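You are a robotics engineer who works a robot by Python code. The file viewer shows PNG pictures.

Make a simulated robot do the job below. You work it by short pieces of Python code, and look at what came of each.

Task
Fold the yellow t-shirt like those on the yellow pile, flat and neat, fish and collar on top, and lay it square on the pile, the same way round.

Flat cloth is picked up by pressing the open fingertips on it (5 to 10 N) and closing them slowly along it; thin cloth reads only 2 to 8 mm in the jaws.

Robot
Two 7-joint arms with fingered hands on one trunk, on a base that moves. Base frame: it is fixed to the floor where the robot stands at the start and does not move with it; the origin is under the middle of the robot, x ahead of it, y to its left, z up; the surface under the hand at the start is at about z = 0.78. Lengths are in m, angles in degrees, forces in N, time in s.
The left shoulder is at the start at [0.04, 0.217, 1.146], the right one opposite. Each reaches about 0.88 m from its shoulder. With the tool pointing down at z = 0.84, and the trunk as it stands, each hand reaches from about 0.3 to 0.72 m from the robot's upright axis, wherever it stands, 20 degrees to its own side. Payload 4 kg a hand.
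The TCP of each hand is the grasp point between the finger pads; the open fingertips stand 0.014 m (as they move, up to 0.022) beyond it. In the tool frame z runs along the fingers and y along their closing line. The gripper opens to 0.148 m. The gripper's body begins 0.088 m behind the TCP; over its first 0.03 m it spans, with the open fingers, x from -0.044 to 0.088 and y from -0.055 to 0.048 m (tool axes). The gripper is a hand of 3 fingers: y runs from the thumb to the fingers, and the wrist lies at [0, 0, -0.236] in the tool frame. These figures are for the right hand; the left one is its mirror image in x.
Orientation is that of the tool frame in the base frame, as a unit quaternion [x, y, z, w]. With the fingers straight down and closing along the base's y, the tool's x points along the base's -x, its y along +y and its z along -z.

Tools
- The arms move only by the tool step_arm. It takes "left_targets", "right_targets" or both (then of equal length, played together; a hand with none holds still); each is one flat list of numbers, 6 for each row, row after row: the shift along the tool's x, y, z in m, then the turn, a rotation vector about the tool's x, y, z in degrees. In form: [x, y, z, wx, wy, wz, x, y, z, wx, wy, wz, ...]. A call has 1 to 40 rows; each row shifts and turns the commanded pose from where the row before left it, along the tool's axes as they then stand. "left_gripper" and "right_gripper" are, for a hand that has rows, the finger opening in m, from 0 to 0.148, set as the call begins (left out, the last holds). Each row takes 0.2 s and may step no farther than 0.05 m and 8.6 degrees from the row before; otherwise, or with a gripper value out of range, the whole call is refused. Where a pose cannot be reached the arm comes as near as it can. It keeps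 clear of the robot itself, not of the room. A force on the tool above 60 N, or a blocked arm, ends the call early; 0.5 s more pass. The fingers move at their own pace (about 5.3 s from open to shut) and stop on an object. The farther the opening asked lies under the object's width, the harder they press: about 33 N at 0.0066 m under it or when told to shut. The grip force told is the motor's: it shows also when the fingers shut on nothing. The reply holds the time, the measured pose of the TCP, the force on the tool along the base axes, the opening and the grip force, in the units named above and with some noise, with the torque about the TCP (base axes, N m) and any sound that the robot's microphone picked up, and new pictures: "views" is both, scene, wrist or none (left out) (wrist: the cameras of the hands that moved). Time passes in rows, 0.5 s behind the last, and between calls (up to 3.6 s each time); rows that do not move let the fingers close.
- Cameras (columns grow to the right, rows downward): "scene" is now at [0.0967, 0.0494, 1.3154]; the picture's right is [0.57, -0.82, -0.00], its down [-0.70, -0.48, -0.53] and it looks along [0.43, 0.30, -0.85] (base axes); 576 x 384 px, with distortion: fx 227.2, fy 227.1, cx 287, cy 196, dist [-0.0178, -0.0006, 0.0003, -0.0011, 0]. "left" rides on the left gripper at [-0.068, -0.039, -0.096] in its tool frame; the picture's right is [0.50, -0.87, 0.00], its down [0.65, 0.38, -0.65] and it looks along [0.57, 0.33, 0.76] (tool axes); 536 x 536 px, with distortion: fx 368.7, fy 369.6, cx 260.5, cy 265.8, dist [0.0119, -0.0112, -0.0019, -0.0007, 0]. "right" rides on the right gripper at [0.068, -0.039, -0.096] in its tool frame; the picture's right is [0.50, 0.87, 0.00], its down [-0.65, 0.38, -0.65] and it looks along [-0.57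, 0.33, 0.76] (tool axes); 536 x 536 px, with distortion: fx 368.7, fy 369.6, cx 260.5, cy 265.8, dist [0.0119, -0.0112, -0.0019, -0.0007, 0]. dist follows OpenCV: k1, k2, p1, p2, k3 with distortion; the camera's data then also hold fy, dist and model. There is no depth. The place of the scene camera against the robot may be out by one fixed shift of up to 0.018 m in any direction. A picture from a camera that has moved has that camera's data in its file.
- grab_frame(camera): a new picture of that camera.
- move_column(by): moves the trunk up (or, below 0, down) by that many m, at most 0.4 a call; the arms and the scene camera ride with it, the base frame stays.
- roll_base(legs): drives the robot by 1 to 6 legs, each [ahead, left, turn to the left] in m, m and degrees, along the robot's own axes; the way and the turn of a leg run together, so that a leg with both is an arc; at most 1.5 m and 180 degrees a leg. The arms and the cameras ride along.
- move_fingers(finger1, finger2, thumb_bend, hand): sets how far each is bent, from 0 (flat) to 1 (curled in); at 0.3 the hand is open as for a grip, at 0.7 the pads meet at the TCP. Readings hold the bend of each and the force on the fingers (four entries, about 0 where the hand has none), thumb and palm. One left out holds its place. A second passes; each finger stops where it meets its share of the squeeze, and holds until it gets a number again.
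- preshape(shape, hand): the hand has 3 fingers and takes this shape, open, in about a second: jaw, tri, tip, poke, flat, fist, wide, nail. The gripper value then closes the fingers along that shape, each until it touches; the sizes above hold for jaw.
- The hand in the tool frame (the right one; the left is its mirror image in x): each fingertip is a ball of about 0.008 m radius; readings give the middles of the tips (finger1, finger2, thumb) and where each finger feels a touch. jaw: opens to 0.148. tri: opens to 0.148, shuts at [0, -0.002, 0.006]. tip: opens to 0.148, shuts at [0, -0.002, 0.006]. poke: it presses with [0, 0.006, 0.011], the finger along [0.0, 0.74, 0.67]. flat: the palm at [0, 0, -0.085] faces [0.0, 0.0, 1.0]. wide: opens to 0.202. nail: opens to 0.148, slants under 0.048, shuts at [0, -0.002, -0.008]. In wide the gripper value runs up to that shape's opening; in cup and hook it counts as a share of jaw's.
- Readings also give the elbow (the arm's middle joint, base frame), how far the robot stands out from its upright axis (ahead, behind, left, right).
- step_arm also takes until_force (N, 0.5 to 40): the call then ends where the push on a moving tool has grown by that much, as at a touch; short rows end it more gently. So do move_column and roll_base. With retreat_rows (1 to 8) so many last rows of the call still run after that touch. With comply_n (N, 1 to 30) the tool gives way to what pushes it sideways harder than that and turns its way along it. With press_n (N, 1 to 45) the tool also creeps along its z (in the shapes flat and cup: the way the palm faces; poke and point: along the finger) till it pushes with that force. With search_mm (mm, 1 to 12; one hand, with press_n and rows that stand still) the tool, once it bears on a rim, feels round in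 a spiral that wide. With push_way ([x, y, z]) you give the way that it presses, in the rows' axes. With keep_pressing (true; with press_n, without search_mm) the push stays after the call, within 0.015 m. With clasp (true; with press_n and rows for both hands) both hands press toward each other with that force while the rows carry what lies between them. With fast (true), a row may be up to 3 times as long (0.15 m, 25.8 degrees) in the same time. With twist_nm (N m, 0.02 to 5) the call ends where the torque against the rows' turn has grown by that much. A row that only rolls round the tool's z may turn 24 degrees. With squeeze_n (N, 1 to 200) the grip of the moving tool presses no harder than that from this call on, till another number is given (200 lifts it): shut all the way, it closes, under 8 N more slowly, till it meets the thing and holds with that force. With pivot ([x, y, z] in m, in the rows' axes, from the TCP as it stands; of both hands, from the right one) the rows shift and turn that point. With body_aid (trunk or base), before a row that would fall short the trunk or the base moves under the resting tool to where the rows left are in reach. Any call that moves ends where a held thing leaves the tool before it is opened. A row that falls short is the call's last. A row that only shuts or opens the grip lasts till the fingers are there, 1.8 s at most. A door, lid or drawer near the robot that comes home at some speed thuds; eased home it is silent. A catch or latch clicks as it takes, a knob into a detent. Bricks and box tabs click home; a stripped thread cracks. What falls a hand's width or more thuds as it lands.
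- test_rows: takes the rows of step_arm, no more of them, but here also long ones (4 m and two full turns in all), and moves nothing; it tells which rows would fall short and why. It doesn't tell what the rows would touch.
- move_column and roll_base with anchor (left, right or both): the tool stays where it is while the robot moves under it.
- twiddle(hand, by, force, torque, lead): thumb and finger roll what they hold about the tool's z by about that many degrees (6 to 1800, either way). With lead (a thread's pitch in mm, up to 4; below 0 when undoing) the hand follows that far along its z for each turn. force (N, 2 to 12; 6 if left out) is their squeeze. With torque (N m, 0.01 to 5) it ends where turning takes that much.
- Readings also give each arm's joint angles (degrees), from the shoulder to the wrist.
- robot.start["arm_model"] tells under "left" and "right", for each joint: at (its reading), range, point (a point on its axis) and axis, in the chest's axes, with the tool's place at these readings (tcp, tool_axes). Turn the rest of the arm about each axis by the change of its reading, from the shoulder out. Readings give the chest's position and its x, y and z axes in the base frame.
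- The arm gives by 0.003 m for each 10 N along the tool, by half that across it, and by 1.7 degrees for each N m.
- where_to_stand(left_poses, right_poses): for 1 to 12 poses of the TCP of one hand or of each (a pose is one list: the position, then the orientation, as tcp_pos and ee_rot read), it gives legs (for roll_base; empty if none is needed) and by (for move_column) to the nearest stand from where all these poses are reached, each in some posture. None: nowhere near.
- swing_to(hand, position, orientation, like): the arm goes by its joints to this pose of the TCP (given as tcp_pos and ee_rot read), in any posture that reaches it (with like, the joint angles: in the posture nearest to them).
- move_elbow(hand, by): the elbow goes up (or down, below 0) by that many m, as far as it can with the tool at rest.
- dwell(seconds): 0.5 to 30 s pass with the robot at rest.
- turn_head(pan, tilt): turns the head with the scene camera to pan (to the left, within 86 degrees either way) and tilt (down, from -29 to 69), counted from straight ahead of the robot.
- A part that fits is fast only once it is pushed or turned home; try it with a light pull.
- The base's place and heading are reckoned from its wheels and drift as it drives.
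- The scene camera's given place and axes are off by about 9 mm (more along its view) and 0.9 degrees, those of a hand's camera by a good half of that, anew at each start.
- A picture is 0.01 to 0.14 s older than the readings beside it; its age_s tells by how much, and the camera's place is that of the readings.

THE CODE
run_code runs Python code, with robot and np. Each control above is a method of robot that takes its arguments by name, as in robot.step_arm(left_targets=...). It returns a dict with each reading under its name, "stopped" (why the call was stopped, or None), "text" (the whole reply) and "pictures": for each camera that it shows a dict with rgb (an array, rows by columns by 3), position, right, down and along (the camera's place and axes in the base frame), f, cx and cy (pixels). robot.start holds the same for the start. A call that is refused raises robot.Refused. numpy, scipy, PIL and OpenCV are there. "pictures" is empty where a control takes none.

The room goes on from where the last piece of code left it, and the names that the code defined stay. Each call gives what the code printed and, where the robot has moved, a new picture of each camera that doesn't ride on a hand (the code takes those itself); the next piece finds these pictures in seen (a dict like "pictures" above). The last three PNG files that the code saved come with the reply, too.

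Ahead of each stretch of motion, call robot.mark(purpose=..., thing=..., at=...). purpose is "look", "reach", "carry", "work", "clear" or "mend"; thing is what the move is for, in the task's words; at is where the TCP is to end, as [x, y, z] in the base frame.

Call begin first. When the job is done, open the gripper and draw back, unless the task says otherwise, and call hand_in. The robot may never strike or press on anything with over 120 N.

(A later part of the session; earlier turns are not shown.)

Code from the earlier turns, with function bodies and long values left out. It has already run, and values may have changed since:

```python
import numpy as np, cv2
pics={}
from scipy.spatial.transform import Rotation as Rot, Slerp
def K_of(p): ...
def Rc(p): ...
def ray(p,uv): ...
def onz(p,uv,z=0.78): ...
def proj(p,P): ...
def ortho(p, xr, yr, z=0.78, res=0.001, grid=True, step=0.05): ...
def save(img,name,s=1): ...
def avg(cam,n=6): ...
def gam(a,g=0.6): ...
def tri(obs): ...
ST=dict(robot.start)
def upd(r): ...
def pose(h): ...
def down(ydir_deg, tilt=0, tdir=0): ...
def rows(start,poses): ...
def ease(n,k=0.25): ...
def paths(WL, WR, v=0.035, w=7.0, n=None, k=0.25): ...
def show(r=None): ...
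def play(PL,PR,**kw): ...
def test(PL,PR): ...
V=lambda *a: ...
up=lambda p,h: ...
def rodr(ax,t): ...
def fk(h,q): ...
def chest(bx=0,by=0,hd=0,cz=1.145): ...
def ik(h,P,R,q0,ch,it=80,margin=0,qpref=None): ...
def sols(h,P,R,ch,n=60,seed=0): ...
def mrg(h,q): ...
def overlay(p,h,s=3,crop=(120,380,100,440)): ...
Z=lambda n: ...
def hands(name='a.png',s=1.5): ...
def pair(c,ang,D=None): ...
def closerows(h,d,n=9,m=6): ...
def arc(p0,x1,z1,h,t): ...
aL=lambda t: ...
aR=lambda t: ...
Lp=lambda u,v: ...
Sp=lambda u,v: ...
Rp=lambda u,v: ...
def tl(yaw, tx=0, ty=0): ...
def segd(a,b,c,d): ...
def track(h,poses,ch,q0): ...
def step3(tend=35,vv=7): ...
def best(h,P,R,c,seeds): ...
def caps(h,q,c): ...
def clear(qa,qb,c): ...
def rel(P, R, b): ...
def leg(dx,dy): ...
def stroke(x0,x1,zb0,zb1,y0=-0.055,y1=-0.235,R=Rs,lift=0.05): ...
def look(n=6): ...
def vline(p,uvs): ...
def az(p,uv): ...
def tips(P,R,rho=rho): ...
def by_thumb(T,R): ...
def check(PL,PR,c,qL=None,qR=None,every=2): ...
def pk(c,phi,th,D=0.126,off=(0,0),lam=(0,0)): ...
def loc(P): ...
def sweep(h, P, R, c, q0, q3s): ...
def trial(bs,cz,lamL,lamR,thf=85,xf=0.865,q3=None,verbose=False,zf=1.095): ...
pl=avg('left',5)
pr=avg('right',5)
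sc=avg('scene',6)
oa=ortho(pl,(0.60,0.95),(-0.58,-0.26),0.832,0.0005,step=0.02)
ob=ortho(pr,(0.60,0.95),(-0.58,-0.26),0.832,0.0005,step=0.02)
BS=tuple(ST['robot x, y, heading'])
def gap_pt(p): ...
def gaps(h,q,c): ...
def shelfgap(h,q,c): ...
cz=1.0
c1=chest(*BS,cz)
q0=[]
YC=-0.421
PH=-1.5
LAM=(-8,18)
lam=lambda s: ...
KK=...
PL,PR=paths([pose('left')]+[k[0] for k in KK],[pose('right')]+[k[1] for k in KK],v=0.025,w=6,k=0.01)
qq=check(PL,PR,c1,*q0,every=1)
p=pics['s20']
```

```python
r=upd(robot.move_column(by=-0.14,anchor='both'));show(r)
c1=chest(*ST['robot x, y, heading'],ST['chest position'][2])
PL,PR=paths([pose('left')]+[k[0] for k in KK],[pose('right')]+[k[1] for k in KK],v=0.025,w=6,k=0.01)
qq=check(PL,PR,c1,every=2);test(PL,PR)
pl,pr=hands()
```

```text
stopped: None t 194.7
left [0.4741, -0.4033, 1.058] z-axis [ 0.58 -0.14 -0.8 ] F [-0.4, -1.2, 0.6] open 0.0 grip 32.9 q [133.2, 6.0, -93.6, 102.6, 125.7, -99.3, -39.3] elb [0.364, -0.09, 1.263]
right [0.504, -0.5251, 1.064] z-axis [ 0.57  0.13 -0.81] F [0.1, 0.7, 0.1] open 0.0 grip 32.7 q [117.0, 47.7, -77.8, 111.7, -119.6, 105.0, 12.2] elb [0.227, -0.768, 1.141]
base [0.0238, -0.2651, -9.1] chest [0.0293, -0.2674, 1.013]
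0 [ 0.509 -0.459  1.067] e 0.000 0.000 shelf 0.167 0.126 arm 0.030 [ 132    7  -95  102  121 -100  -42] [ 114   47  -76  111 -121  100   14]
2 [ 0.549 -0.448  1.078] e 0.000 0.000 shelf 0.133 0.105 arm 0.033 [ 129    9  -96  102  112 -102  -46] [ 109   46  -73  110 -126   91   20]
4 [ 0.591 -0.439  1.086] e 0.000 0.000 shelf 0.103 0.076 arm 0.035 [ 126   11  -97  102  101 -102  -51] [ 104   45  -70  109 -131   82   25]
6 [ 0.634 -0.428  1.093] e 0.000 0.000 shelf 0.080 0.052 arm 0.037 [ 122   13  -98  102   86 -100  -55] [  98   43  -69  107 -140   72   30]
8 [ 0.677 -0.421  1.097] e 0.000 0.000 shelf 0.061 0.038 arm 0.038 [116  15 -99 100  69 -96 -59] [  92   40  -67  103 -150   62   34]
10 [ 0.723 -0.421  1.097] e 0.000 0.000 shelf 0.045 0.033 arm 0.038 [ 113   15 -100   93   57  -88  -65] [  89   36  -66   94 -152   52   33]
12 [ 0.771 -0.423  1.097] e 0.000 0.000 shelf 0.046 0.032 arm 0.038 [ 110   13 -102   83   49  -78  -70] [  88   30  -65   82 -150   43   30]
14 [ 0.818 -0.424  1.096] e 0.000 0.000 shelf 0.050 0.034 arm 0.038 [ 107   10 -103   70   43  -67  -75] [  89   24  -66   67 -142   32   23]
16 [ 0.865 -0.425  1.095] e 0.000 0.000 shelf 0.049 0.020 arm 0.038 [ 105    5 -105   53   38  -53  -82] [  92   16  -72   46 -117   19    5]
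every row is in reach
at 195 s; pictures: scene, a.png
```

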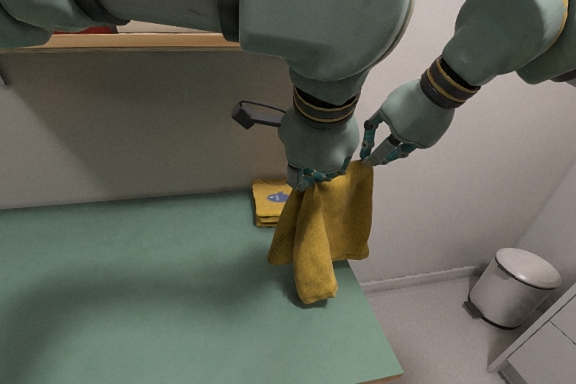

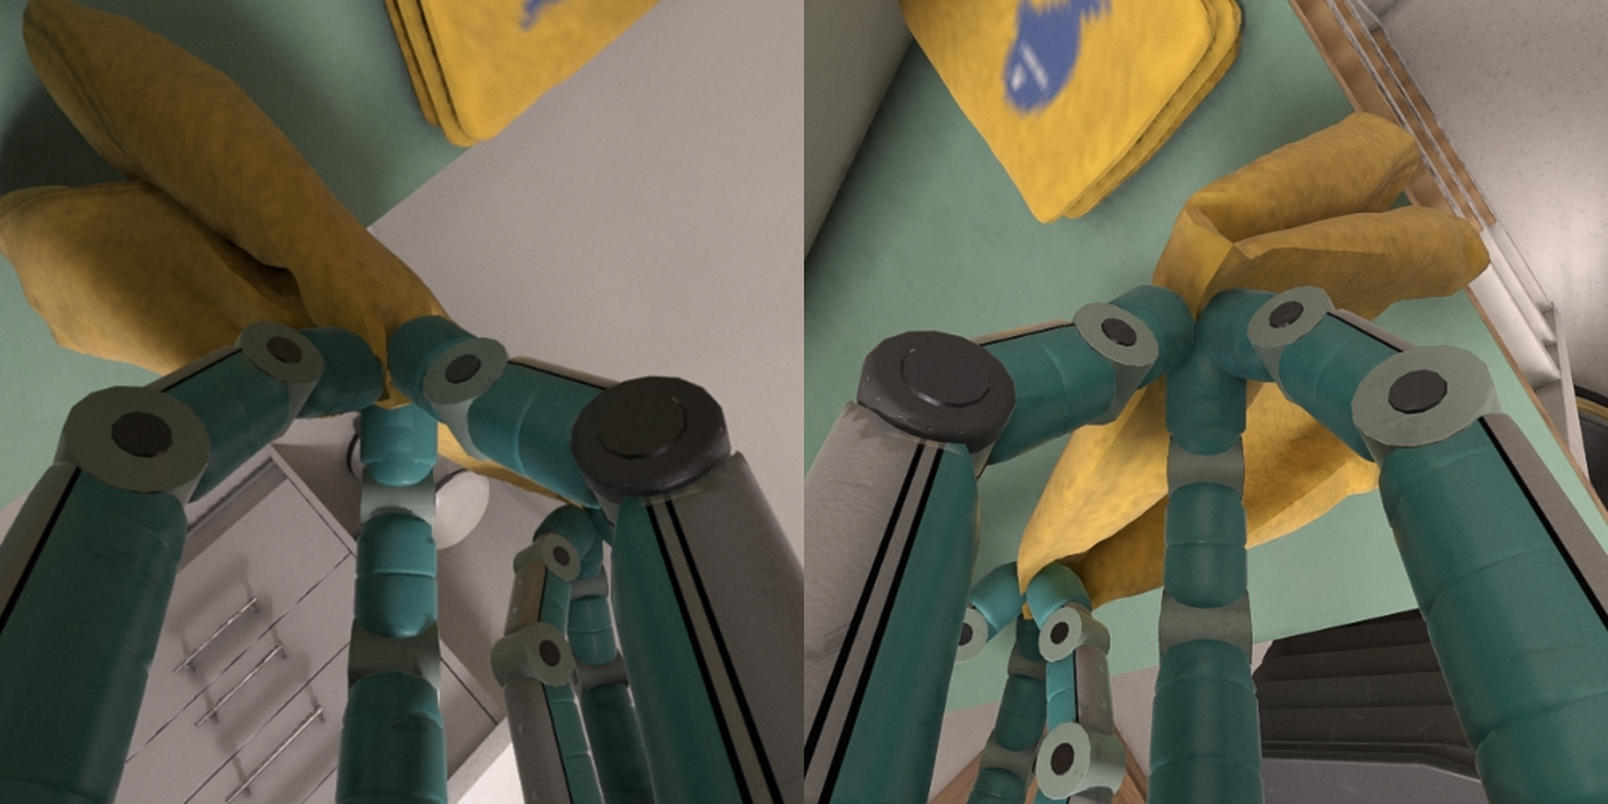

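```python
robot.mark(purpose='carry',thing='folded yellow t-shirt',at=[0.69,-0.421,1.097])
PL,PR=paths([pose('left')]+[k[0] for k in KK[:2]],[pose('right')]+[k[1] for k in KK[:2]],v=0.022,w=5,k=0.2);print(len(PL))
r=play(PL,PR);show(r)
burst=[]
for i in range(12):
    g=robot.grab_frame(camera='scene');burst.append(g)
print([ (g.get('time'),g['pictures']['scene'].get('age_s')) for g in burst])
pl,pr=hands()
sc=avg('scene',4);save(sc['rgb'][50:290,200:440],'b.png',4)
pics['l24']=pl;pics['r24']=pr;pics['s24']=sc
```

```text
12
stopped: None t 198.3
left [0.6919, -0.3576, 1.0922] z-axis [ 0.96 -0.16 -0.22] F [-2.7, -1.7, 1.1] open 0.0 grip 33.2 q [116.2, 15.2, -100.4, 99.7, 64.1, -94.1, -59.2] elb [0.43, -0.04, 1.168]
right [0.6887, -0.4843, 1.1006] z-axis [ 0.94  0.28 -0.18] F [0.7, 0.8, 0.5] open 0.0 grip 2.6 q [90.2, 39.7, -65.0, 102.9, -152.9, 60.1, 34.3] elb [0.295, -0.741, 1.028]
base [0.0238, -0.2651, -9.1] chest [0.0303, -0.267, 1.0129]
   left joints allow a turn about the tool's z of : [130.0, -310.0]
   right joints allow a turn about the tool's z of : [170.0, -270.0]
[(None, 0.015), (None, 0.028), (None, 0.021), (None, 0.024), (None, 0.017), (None, 0.02), (None, 0.023), (None, 0.026), (None, 0.029), (None, 0.032), (None, 0.035), (None, 0.028)]
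at 200 s; pictures: scene, a.png, b.png
```

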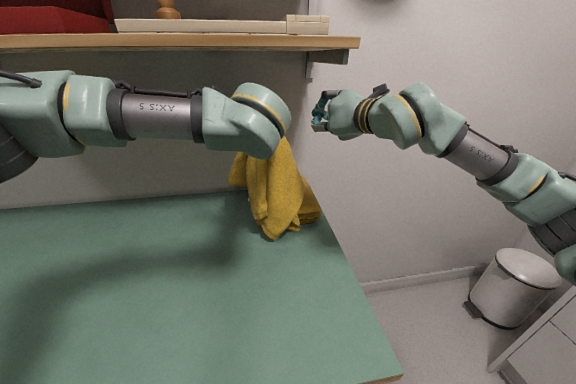

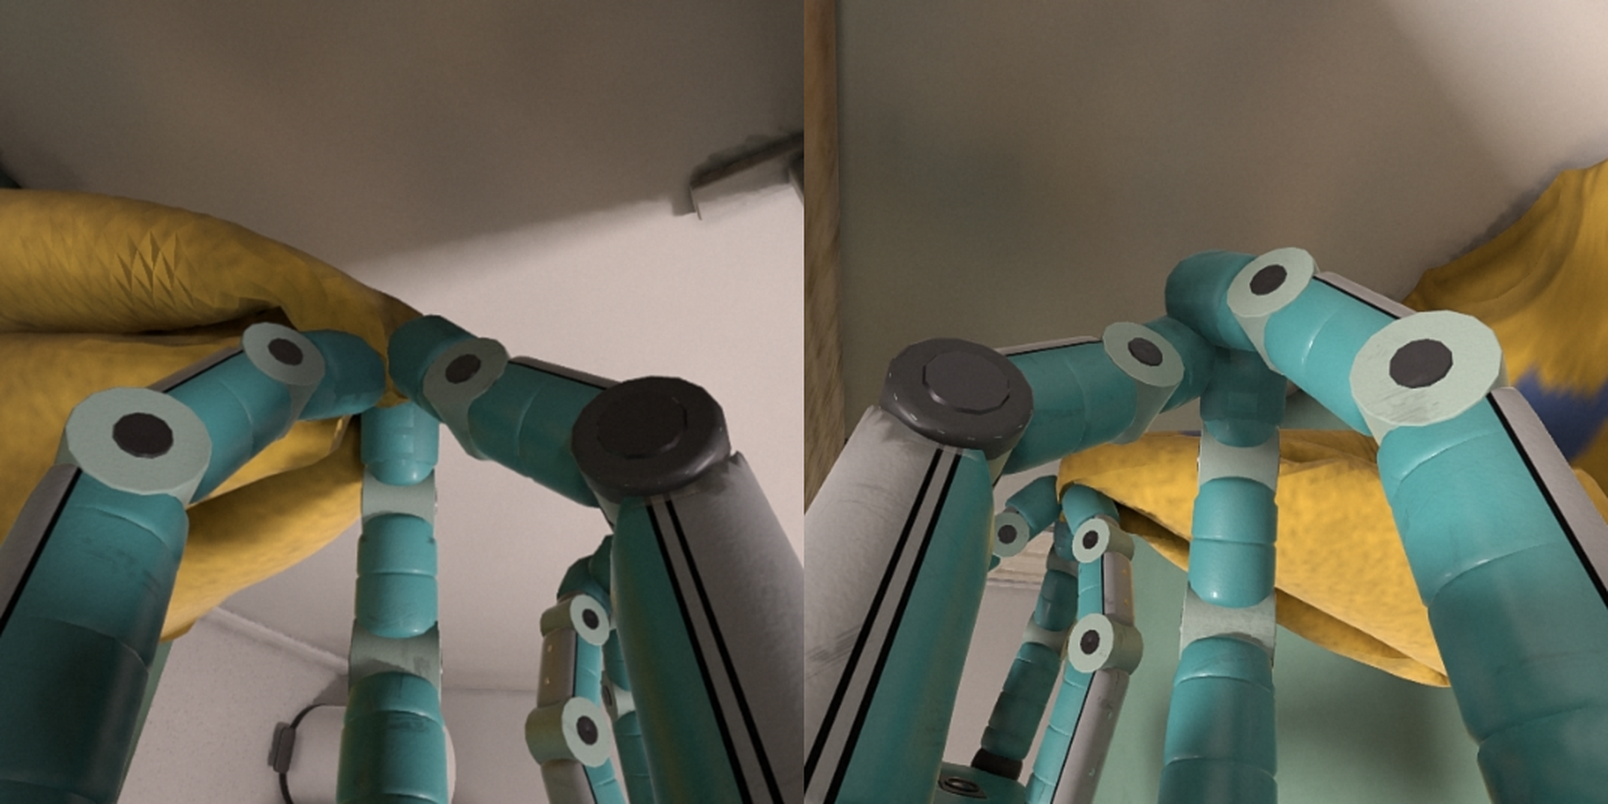

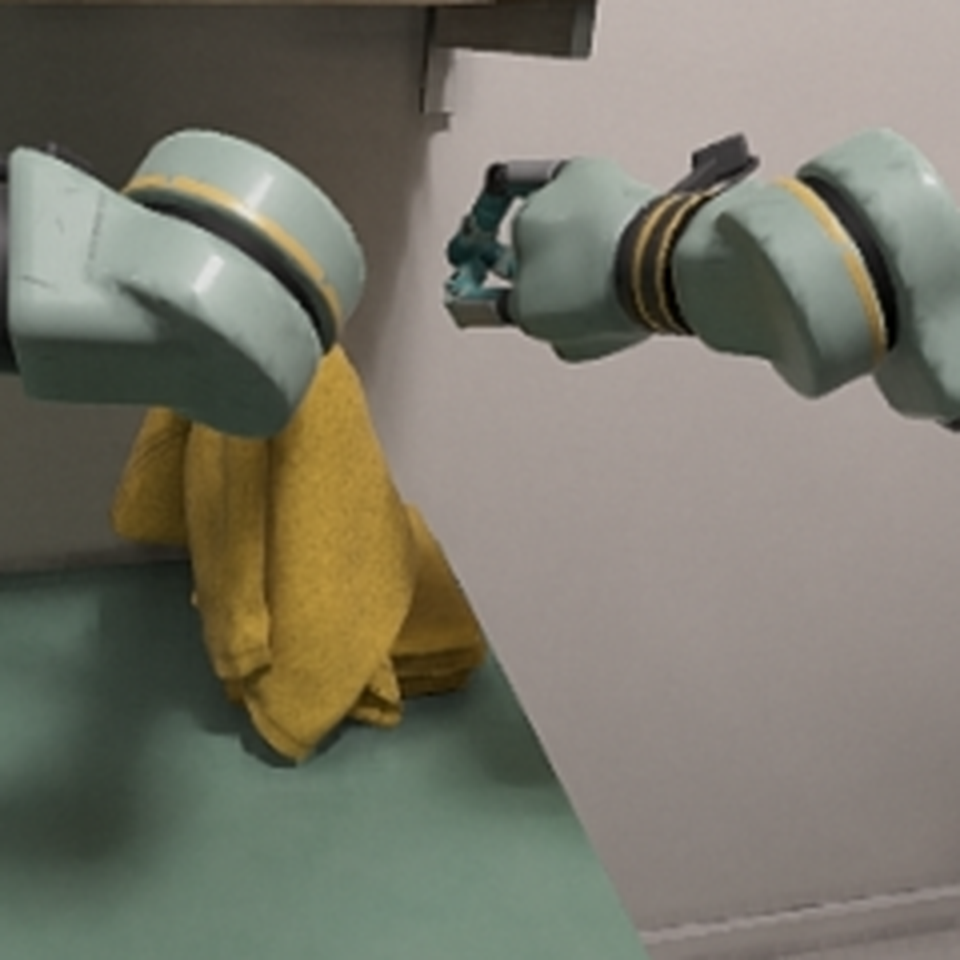

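```python
ims=[g['pictures']['scene']['rgb'][120:260,215:335] for g in burst]
save(np.vstack([np.hstack(ims[:6]),np.hstack(ims[6:])]),'a.png',2.3)
sc=avg('scene',10);save(gam(sc['rgb'][120:255,215:335],0.75) if True else 0,'b.png',8)
pr=avg('right',5);pl=avg('left',5)
print(r['text'])
```

```text
time: 198.3
left_tcp_pos: [0.6919, -0.3576, 1.0922]
left_ee_rot: [-0.493, 0.606, -0.469, 0.412]
left_contact_force: [-2.7, -1.7, 1.1]
left_torque: [0.15, 0.25, 0.34]
left_opening: 0.0
left_finger_force: 33.2
left_shape: jaw
left_bend: [0.71, 0.68, 0.7]
left_finger forces: [0.0, 0.0, 0.0, 0.0, 0.1, 0.1]
left_fingertips: [[-0.0055, 0.0067, 0.0057], [0.0101, 0.0033, 0.0063], [0.0003, -0.0085, 0.0062]]
left_joint angles: [116.2, 15.2, -100.4, 99.7, 64.1, -94.1, -59.2]
left_elbow: [0.43, -0.04, 1.168]
right_tcp_pos: [0.6887, -0.4843, 1.1006]
right_ee_rot: [0.602, -0.475, 0.369, -0.525]
right_contact_force: [0.7, 0.8, 0.5]
right_torque: [-0.08, 0.22, -0.18]
right_opening: 0.0
right_finger_force: 2.6
right_shape: jaw
right_bend: [0.7, 0.75, 0.82]
right_finger forces: [0.1, 0.0, 0.1, 0.0, 0.1, 0.0]
right_fingertips: [[0.0127, -0.0058, 0.0064], [0.0077, 0.0063, -0.0001], [0.0, -0.0027, 0.0038]]
right_joint angles: [90.2, 39.7, -65.0, 102.9, -152.9, 60.1, 34.3]
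right_elbow: [0.295, -0.741, 1.028]
left joints allow a turn about the tool's z of: [130.0, -310.0]
right joints allow a turn about the tool's z of: [170.0, -270.0]
trunk travel left (down, up): [-0.18, 0.325]
robot x, y, heading: [0.0238, -0.2651, -9.1]
stands out: [0.71, 0.28, 0.34, 0.51]
chest position: [0.0303, -0.267, 1.0129]
chest axes: [[0.9884, -0.1517, -0.005], [0.1517, 0.9884, 0.0009], [0.0048, -0.0016, 1.0]]
head pan, tilt: [-3.9, 32.1]
at 200 s; pictures: a.png, b.png
```

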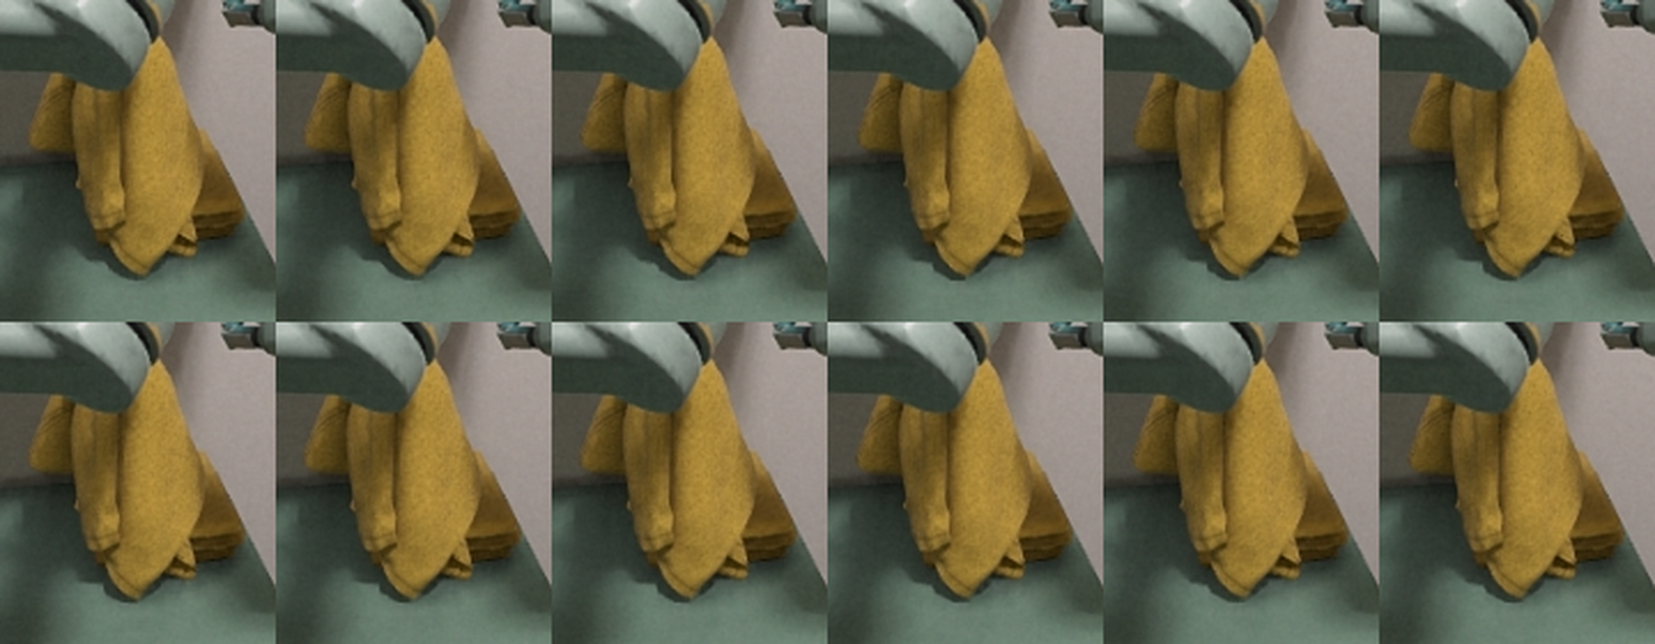

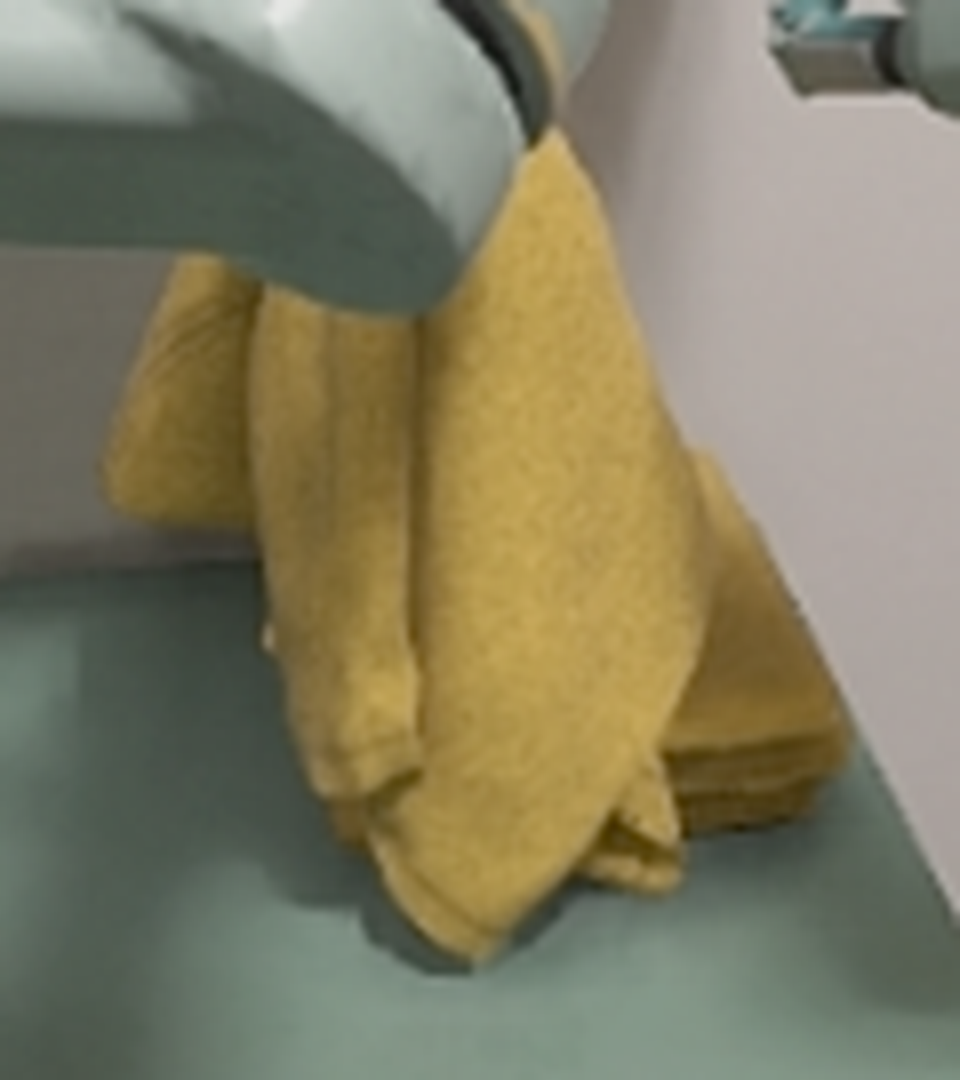

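```python
def onx(p,uv,x):
    o=np.array(p['position']);d=np.array(ray(p,uv)).ravel()[-3:];return o+d*(x-o[0])/d[0]
for n,uv in(('fold1',(600,200)),('fold2',(665,410)),('foldend',(712,570)),('edge',(655,745)),('hemtip',(480,962)),('cuff',(680,880))):
    u=(uv[0]/8+215,uv[1]/8+120);print(n,[onx(sc,u,x).round(3) for x in(0.62,0.66,0.70)])
def frame(z,y):
    z=V(*z);z=z/np.linalg.norm(z);y=V(*y);y=y-z*(y@z);y/=np.linalg.norm(y);return Rot.from_matrix(np.c_[np.cross(y,z),y,z])
Rg=frame((0.42,0.72,-0.55),(-1,0.1,0))
Pp=V(0.655,-0.545,1.01)
W=[pose('right'),(V(0.675,-0.53,1.07),Slerp([0,1],Rot.concatenate([pose('right')[1],Rg]))(0.4)),(Pp,Rg)]
_,PR=paths(None,W,v=0.03,w=7.5);print(len(PR))
PL=[pose('left')]*len(PR)
qq=check(PL,PR,c1);test(None,PR)
print('cam',Pp+Rg.apply([.068,-.039,-.096]),Rg.apply([-.57,.33,.76]))
```

```text
fold1 [array([ 0.62 , -0.404,  1.061]), array([ 0.66 , -0.414,  1.047]), array([ 0.7  , -0.423,  1.032])]
fold2 [array([ 0.62 , -0.424,  0.997]), array([ 0.66 , -0.435,  0.977]), array([ 0.7  , -0.447,  0.956])]
foldend [array([ 0.62 , -0.44 ,  0.941]), array([ 0.66 , -0.453,  0.916]), array([ 0.7  , -0.466,  0.89 ])]
edge [array([ 0.62 , -0.424,  0.877]), array([ 0.66 , -0.435,  0.846]), array([ 0.7  , -0.446,  0.815])]
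hemtip [array([ 0.62 , -0.364,  0.794]), array([ 0.66 , -0.37 ,  0.756]), array([ 0.7  , -0.376,  0.718])]
cuff [array([ 0.62 , -0.434,  0.818]), array([ 0.66 , -0.446,  0.782]), array([ 0.7  , -0.458,  0.746])]
12
0 [ 0.69  -0.424  1.095] e 0.000 0.000 shelf 0.058 0.037 arm 0.045 [ 116   15 -101   99   64  -94  -60] [  90   40  -65  101 -149   59   33]
2 [ 0.687 -0.435  1.09 ] e 0.000 0.000 shelf 0.058 0.042 arm 0.070 [ 116   15 -101   99   64  -94  -60] [  91   42  -64   96 -133   60   28]
4 [ 0.683 -0.444  1.081] e 0.000 0.000 shelf 0.058 0.050 arm 0.093 [ 116   15 -101   99   64  -94  -60] [  92   43  -63   89 -117   64   21]
6 [ 0.68  -0.448  1.072] e 0.000 0.000 shelf 0.058 0.063 arm 0.107 [ 116   15 -101   99   64  -94  -60] [  91   42  -62   81 -105   71   15]
8 [ 0.677 -0.45   1.062] e 0.000 0.000 shelf 0.058 0.080 arm 0.120 [ 116   15 -101   99   64  -94  -60] [ 91  40 -61  71 -96  80   9]
10 [ 0.674 -0.451  1.053] e 0.000 0.000 shelf 0.058 0.095 arm 0.129 [ 116   15 -101   99   64  -94  -60] [ 90  38 -62  63 -91  87   6]
11 [ 0.673 -0.451  1.051] e 0.000 0.000 shelf 0.058 0.100 arm 0.131 [ 116   15 -101   99   64  -94  -60] [ 90  38 -62  61 -90  88   5]
every row is in reach
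cam [ 0.64596224 -0.66847488  1.01576825] [ 0.05415983  1.00392896 -0.02435878]
at 200 s; pictures: scene
```

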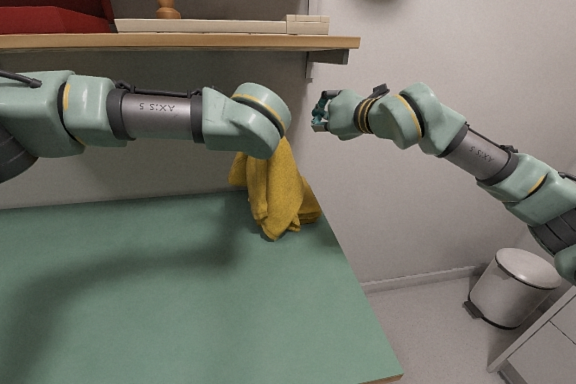

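```python
Pp=V(0.655,-0.545,0.985)
robot.mark(purpose='mend',thing='free end of the t-shirt fold',at=list(map(float,Pp)))
W=[pose('right'),(V(0.675,-0.53,1.06),Slerp([0,1],Rot.concatenate([pose('right')[1],Rg]))(0.4)),(Pp,Rg)]
_,PR=paths(None,W,n=14)
r=play(None,PR,right_gripper=0.10);show(r)
pl=avg('left',3);pr=avg('right',4);sc=avg('scene',4)
save(pr['rgb'],'a.png',2.2);save(gam(sc['rgb'][110:270,200:400],0.8),'b.png',6)
pics['l25']=pl;pics['r25']=pr;pics['s25']=sc
```

```text
stopped: None t 203.5
left [0.692, -0.3577, 1.0921] z-axis [ 0.96 -0.16 -0.22] F [-2.5, -2.0, 0.8] open 0.0 grip 32.8 q [116.2, 15.2, -100.4, 99.8, 64.2, -94.2, -59.2] elb [0.43, -0.04, 1.168]
right [0.6557, -0.5454, 0.9846] z-axis [ 0.42  0.72 -0.55] F [1.6, 0.0, 0.5] open 0.101 grip 0.1 q [86.7, 39.8, -59.9, 65.2, -90.3, 86.1, 6.0] elb [0.294, -0.742, 1.012]
base [0.0238, -0.2651, -9.1] chest [0.0305, -0.2673, 1.0129]
   right joints allow a turn about the tool's z of : [160.0, -170.0]
at 204 s; pictures: scene, a.png, b.png
```

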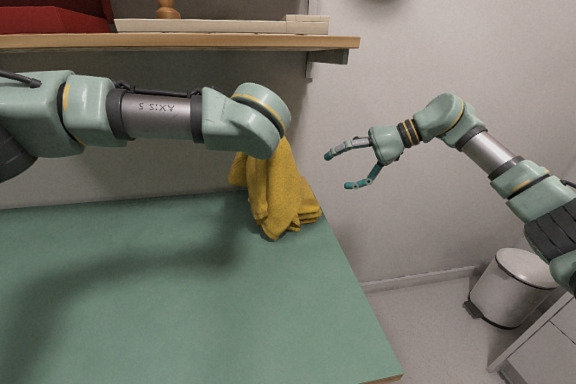

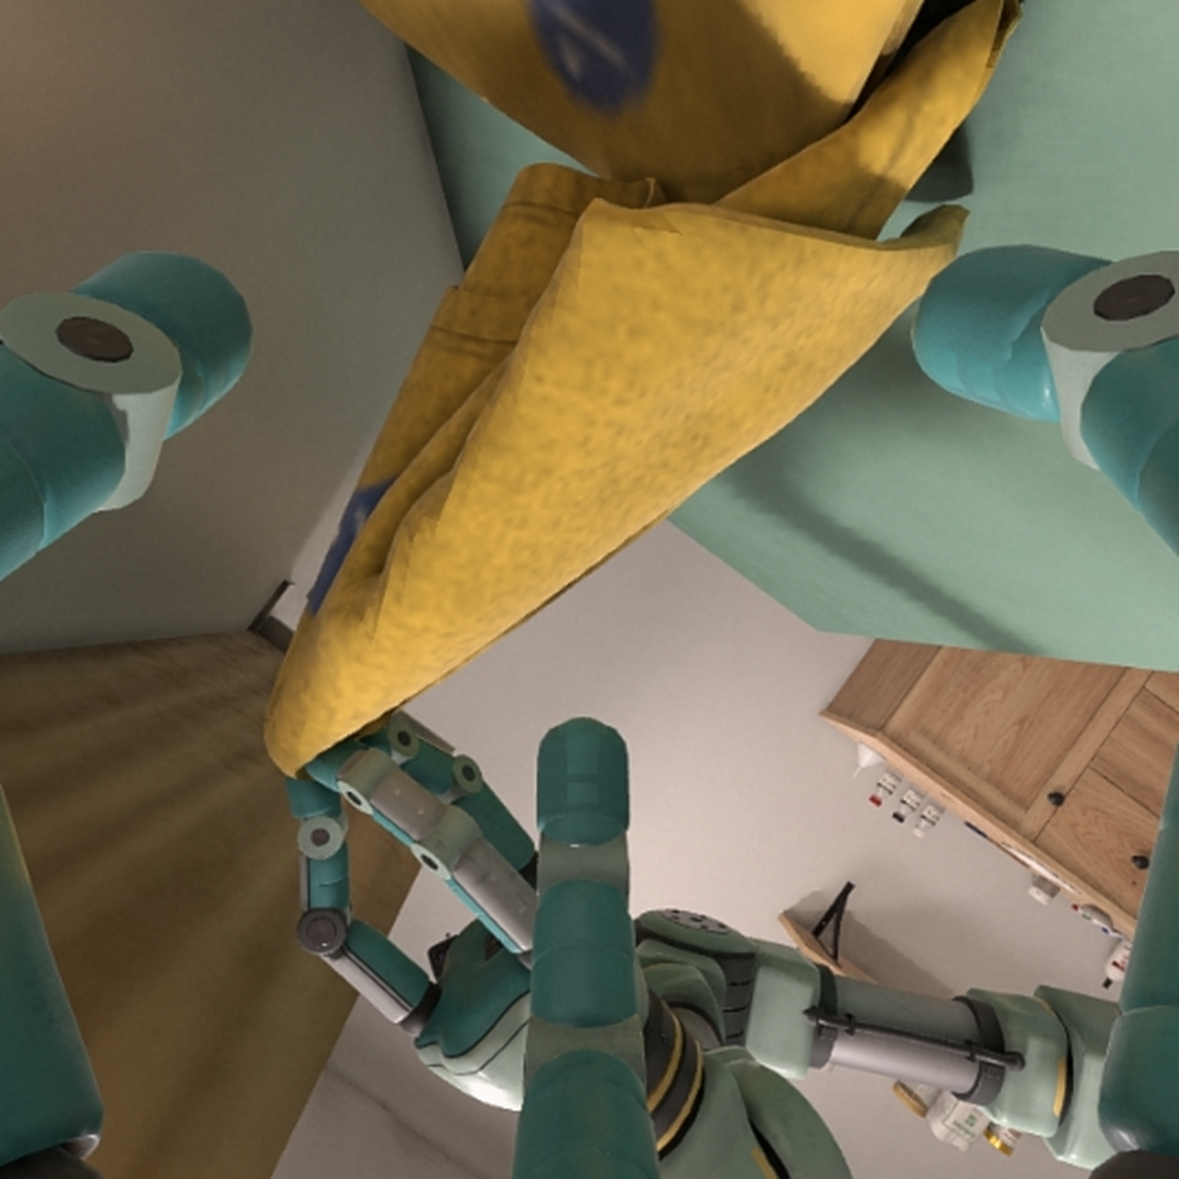

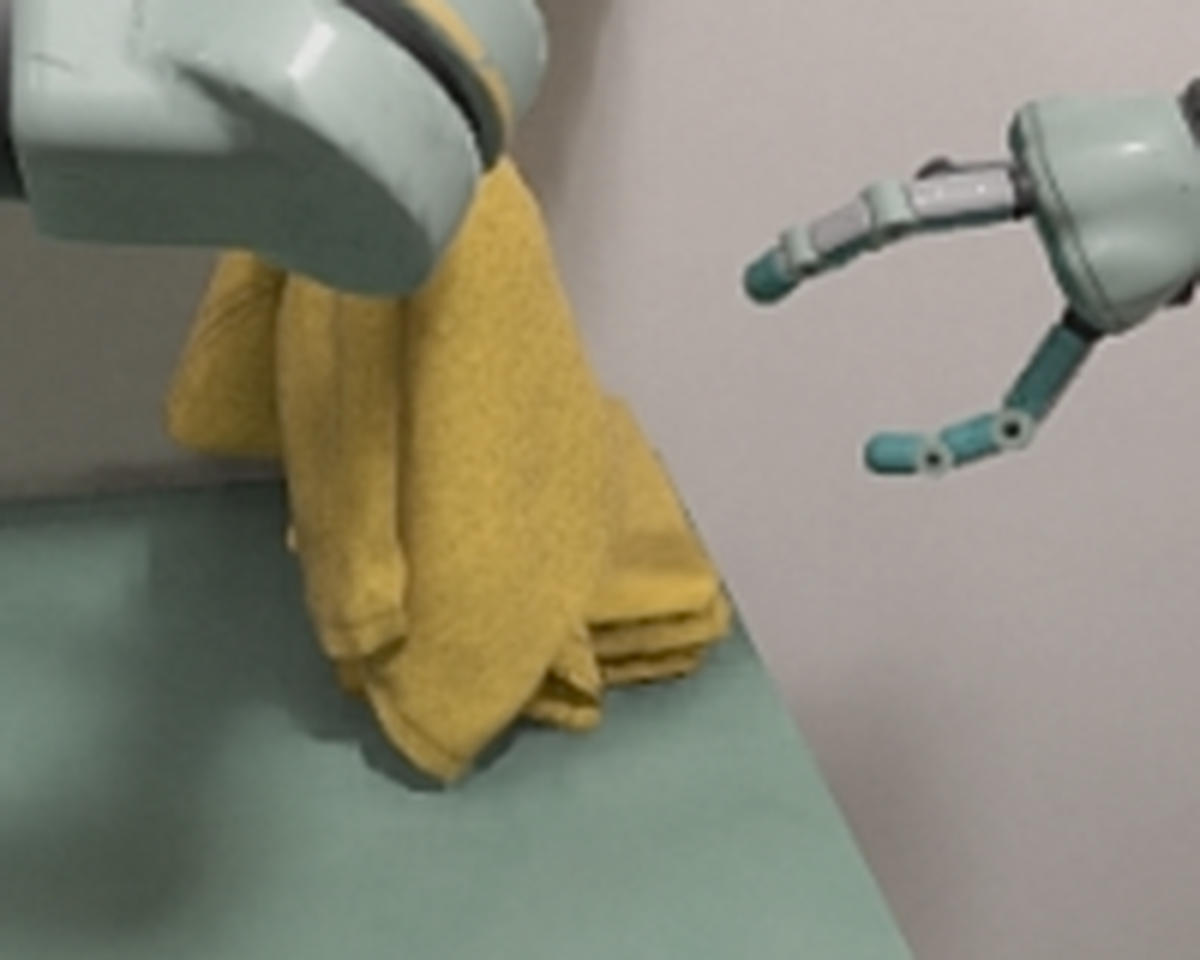

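```python
def upright(p,az,el,f=520,W=900,H=900):
    a=V(np.cos(np.radians(el))*np.cos(np.radians(az)),np.cos(np.radians(el))*np.sin(np.radians(az)),np.sin(np.radians(el)))
    rt=np.cross(a,[0,0,1]);rt/=np.linalg.norm(rt);dn=np.cross(a,rt)
    u,v=np.meshgrid((np.arange(W)-W/2)/f,(np.arange(H)-H/2)/f)
    D=a+u[...,None]*rt+v[...,None]*dn
    uv=proj(p,(np.array(p['position'])+D.reshape(-1,3))).reshape(H,W,2).astype('f4')
    return cv2.remap(np.ascontiguousarray(p['rgb']),uv[...,0],uv[...,1],cv2.INTER_CUBIC)
save(gam(upright(pr,87,-5,f=650,W=1200,H=1200),0.85),'a.png',1)
S=lambda u,v:(u/6+200,v/6+110);Rr=lambda u,v:(u/2.2,v/2.2)
print('hem tip',tri([(sc,S(452,782)),(pr,Rr(967,212))]))
print('cuff',tri([(sc,S(598,725)),(pr,Rr(1018,10))]))
for uv in((615,480),(610,530),(600,570),(603,400)):
    print('fold end',uv,tri([(sc,S(*uv)),(pr,Rr(595,203))]))
```

```text
hem tip (array([ 0.62518239, -0.36706192,  0.78660877]), [array([0.4, 0.6]), array([-2.7,  0.9])])
cuff (array([ 0.65190576, -0.44443814,  0.78382899]), [array([0.4, 0.5]), array([-3.5,  1.4])])
fold end (615, 480) (array([ 0.70768082, -0.46173809,  0.89706496]), [array([-0.6, -1.9]), array([ 9.3, -4.3])])
fold end (610, 530) (array([ 0.70352322, -0.45521585,  0.88472766]), [array([-1.7, -5.6]), array([ 27. , -11.3])])
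fold end (600, 570) (array([ 0.70074722, -0.44737755,  0.87440543]), [array([-2.5, -8.5]), array([ 39.6, -15.3])])
fold end (603, 400) (array([ 0.71608266, -0.46348342,  0.91530063]), [array([1.4, 4.5]), array([-21.4,  11.6])])
at 204 s; pictures: a.png
```

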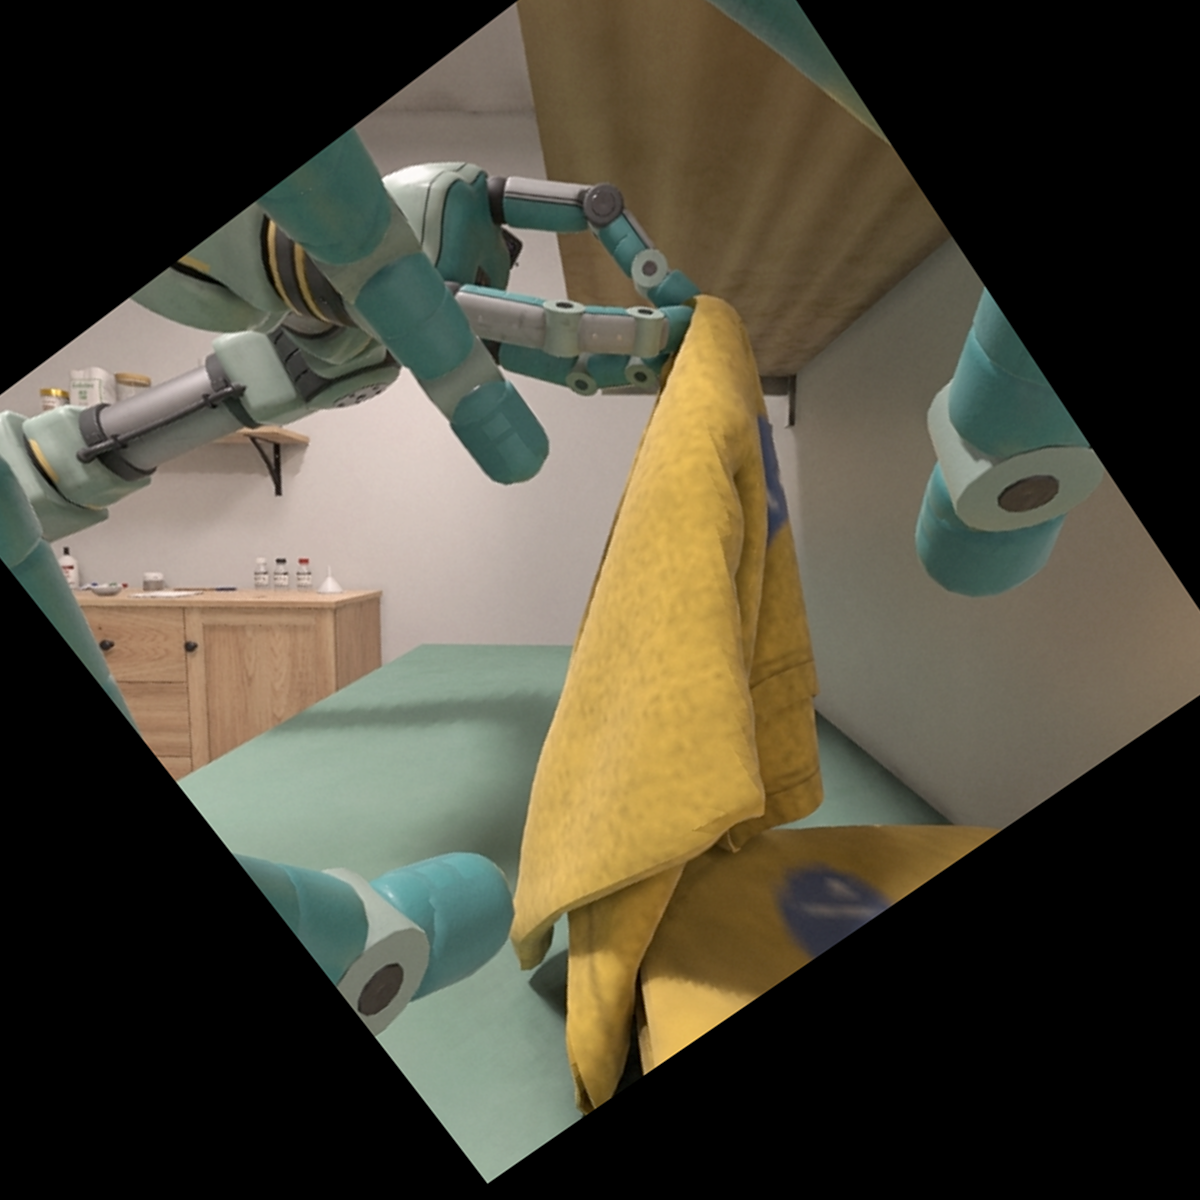

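```python
import linecache
fn=stroke.__code__.co_filename;print(fn, paths.__code__.co_filename, pk.__code__.co_filename)
mine=[k for k in linecache.cache if k[:5]==fn[:5]];print(mine)
```

```text
code58 code9 code72
['code5', 'code50', 'code51', 'code52', 'code53', 'code54', 'code55', 'code56', 'code57', 'code58', 'code59']
at 204 s; pictures: none, as the robot has not moved
```

```python
src={i:''.join(linecache.cache[f'code{i}'][2]) for i in range(1,72) if f'code{i}' in linecache.cache}
mv=[i for i,s in src.items() if 'robot.mark' in s or 'play(' in s.replace('def play(','') or 'roll_base' in s]
robot.mark(purpose='mend',thing='side seam of the hanging yellow t-shirt',at=[0.70,-0.447,0.905])
Rg2=frame((0.36,0.78,-0.50),(-1,0.0,0))
_,PR=paths(None,[pose('right'),(V(0.68,-0.497,0.937),Rg2)],n=6)
_,PR2=paths(None,[PR[-1],(V(0.70,-0.447,0.905),Rg2)],n=4)
qq=check([pose('left')]*10,PR+PR2,c1,every=3)
r=play(None,PR,right_gripper=0.075);show(r)
pr2=avg('right',3);sc2=avg('scene',3)
save(pr2['rgb'],'a.png',2.2);save(gam(sc2['rgb'][110:270,200:400],0.8),'b.png',6)
pics['r26']=pr2;pics['s26']=sc2
```

```text
0 [ 0.675 -0.449  1.036] e 0.000 0.000 shelf 0.058 0.123 arm 0.137 [ 115   15 -101   99   64  -94  -60] [ 86  38 -60  63 -90  86   4]
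3 [ 0.682 -0.435  1.022] e 0.000 0.000 shelf 0.058 0.127 arm 0.127 [ 115   15 -101   99   64  -94  -60] [ 83  34 -60  59 -88  85   0]
6 [ 0.688 -0.423  1.011] e 0.000 0.000 shelf 0.058 0.125 arm 0.121 [ 115   15 -101   99   64  -94  -60] [ 81  30 -59  56 -88  83  -2]
9 [ 0.696 -0.402  0.999] e 0.000 0.000 shelf 0.058 0.121 arm 0.114 [ 115   15 -101   99   64  -94  -60] [ 79  25 -60  54 -88  79  -1]
stopped: None t 205.2
left [0.692, -0.3576, 1.0921] z-axis [ 0.96 -0.16 -0.22] F [-2.7, -1.4, 0.8] open 0.0 grip 33.1 q [116.2, 15.2, -100.4, 99.8, 64.2, -94.2, -59.1] elb [0.43, -0.04, 1.168]
right [0.68, -0.4966, 0.9376] z-axis [ 0.36  0.78 -0.5 ] F [1.5, 0.1, -0.3] open 0.0741 grip 0.0 q [81.8, 32.7, -59.1, 58.7, -87.4, 83.4, -1.0] elb [0.322, -0.708, 0.983]
base [0.0239, -0.2651, -9.1] chest [0.0307, -0.2671, 1.0129]
   right joints allow a turn about the tool's z of : [170.0, -170.0]
at 205 s; pictures: scene, a.png, b.png
```

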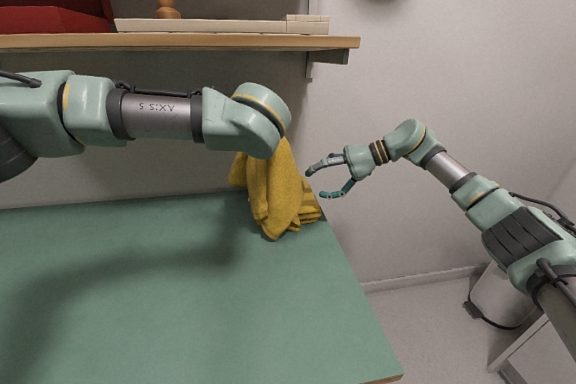

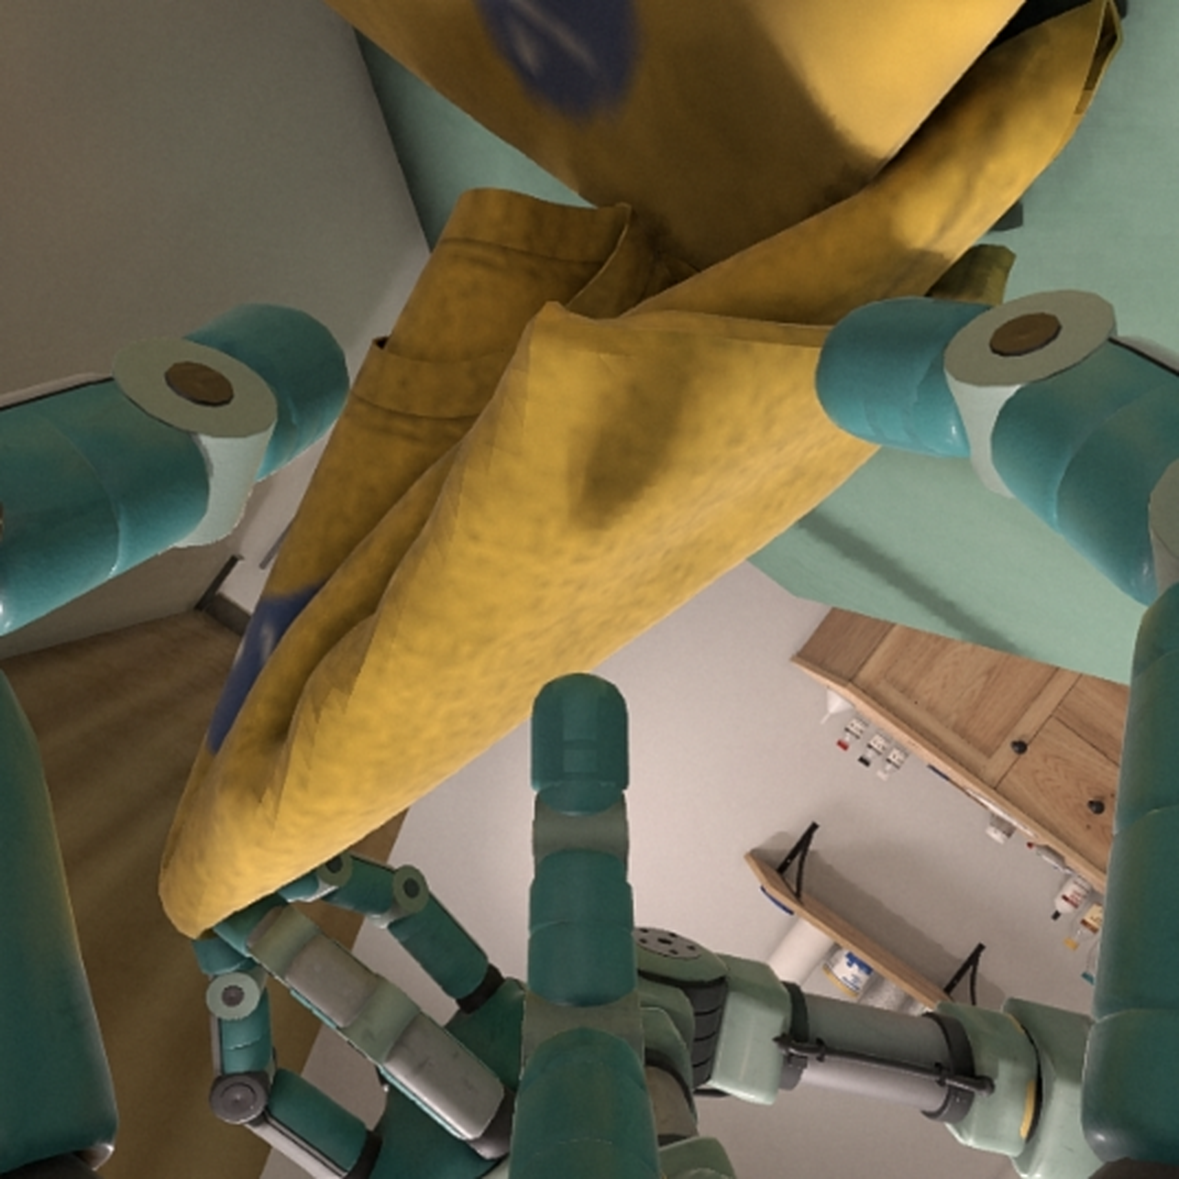

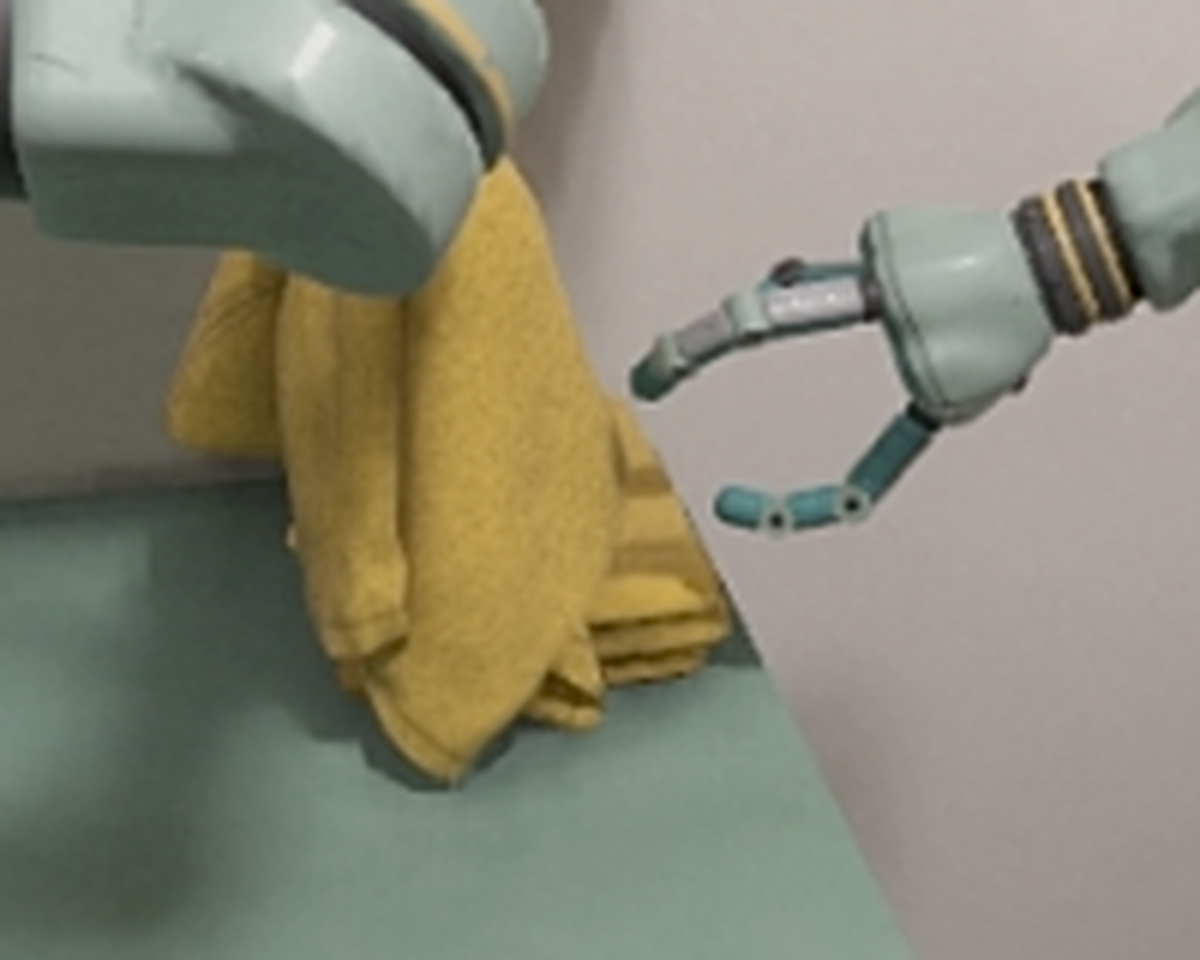

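```python
pr1=pics['r25']
for n,a,b in(('corner1',(595,201),(551,304)),('neckR',(652,180),(625,205)),('neckL',(450,290),(378,340)),('cuff',(1018,10),(1120,40)),('notch',(380,580),(280,740)),('hemtip',(967,212),(1013,258))):
    print(n,tri([(pr1,Rr(*a)),(pr2,Rr(*b))]))
print(tri([(pr1,Rr(595,201)),(pr2,Rr(551,304)),(sc2,S(620,470))]))
```

```text
corner1 (array([ 0.71189764, -0.4587878 ,  0.90051051]), [array([-0.1, -0. ]), array([0.2, 0. ])])
neckR (array([ 0.72847754, -0.36553734,  0.8415584 ]), [array([-0.8,  0. ]), array([1., 0.])])
neckL (array([ 0.76694304, -0.36401481,  0.91964156]), [array([-0.2, -0.1]), array([0.3, 0.1])])
cuff (array([ 0.65060778, -0.44911735,  0.78646348]), [array([-0.3,  0.3]), array([ 0.4, -0.3])])
notch (array([ 0.71123179, -0.41392666,  1.01955782]), [array([-1.4, -0.4]), array([1.8, 0.4])])
hemtip (array([ 0.62416913, -0.37136943,  0.78778341]), [array([-0.1,  0. ]), array([ 0.1, -0. ])])
(array([ 0.70921266, -0.46466309,  0.90033521]), [array([ 3.9, -3. ]), array([ 5.4, -0.7]), array([-0.4, -1.6])])
at 205 s; pictures: none, as the robot has not moved
```

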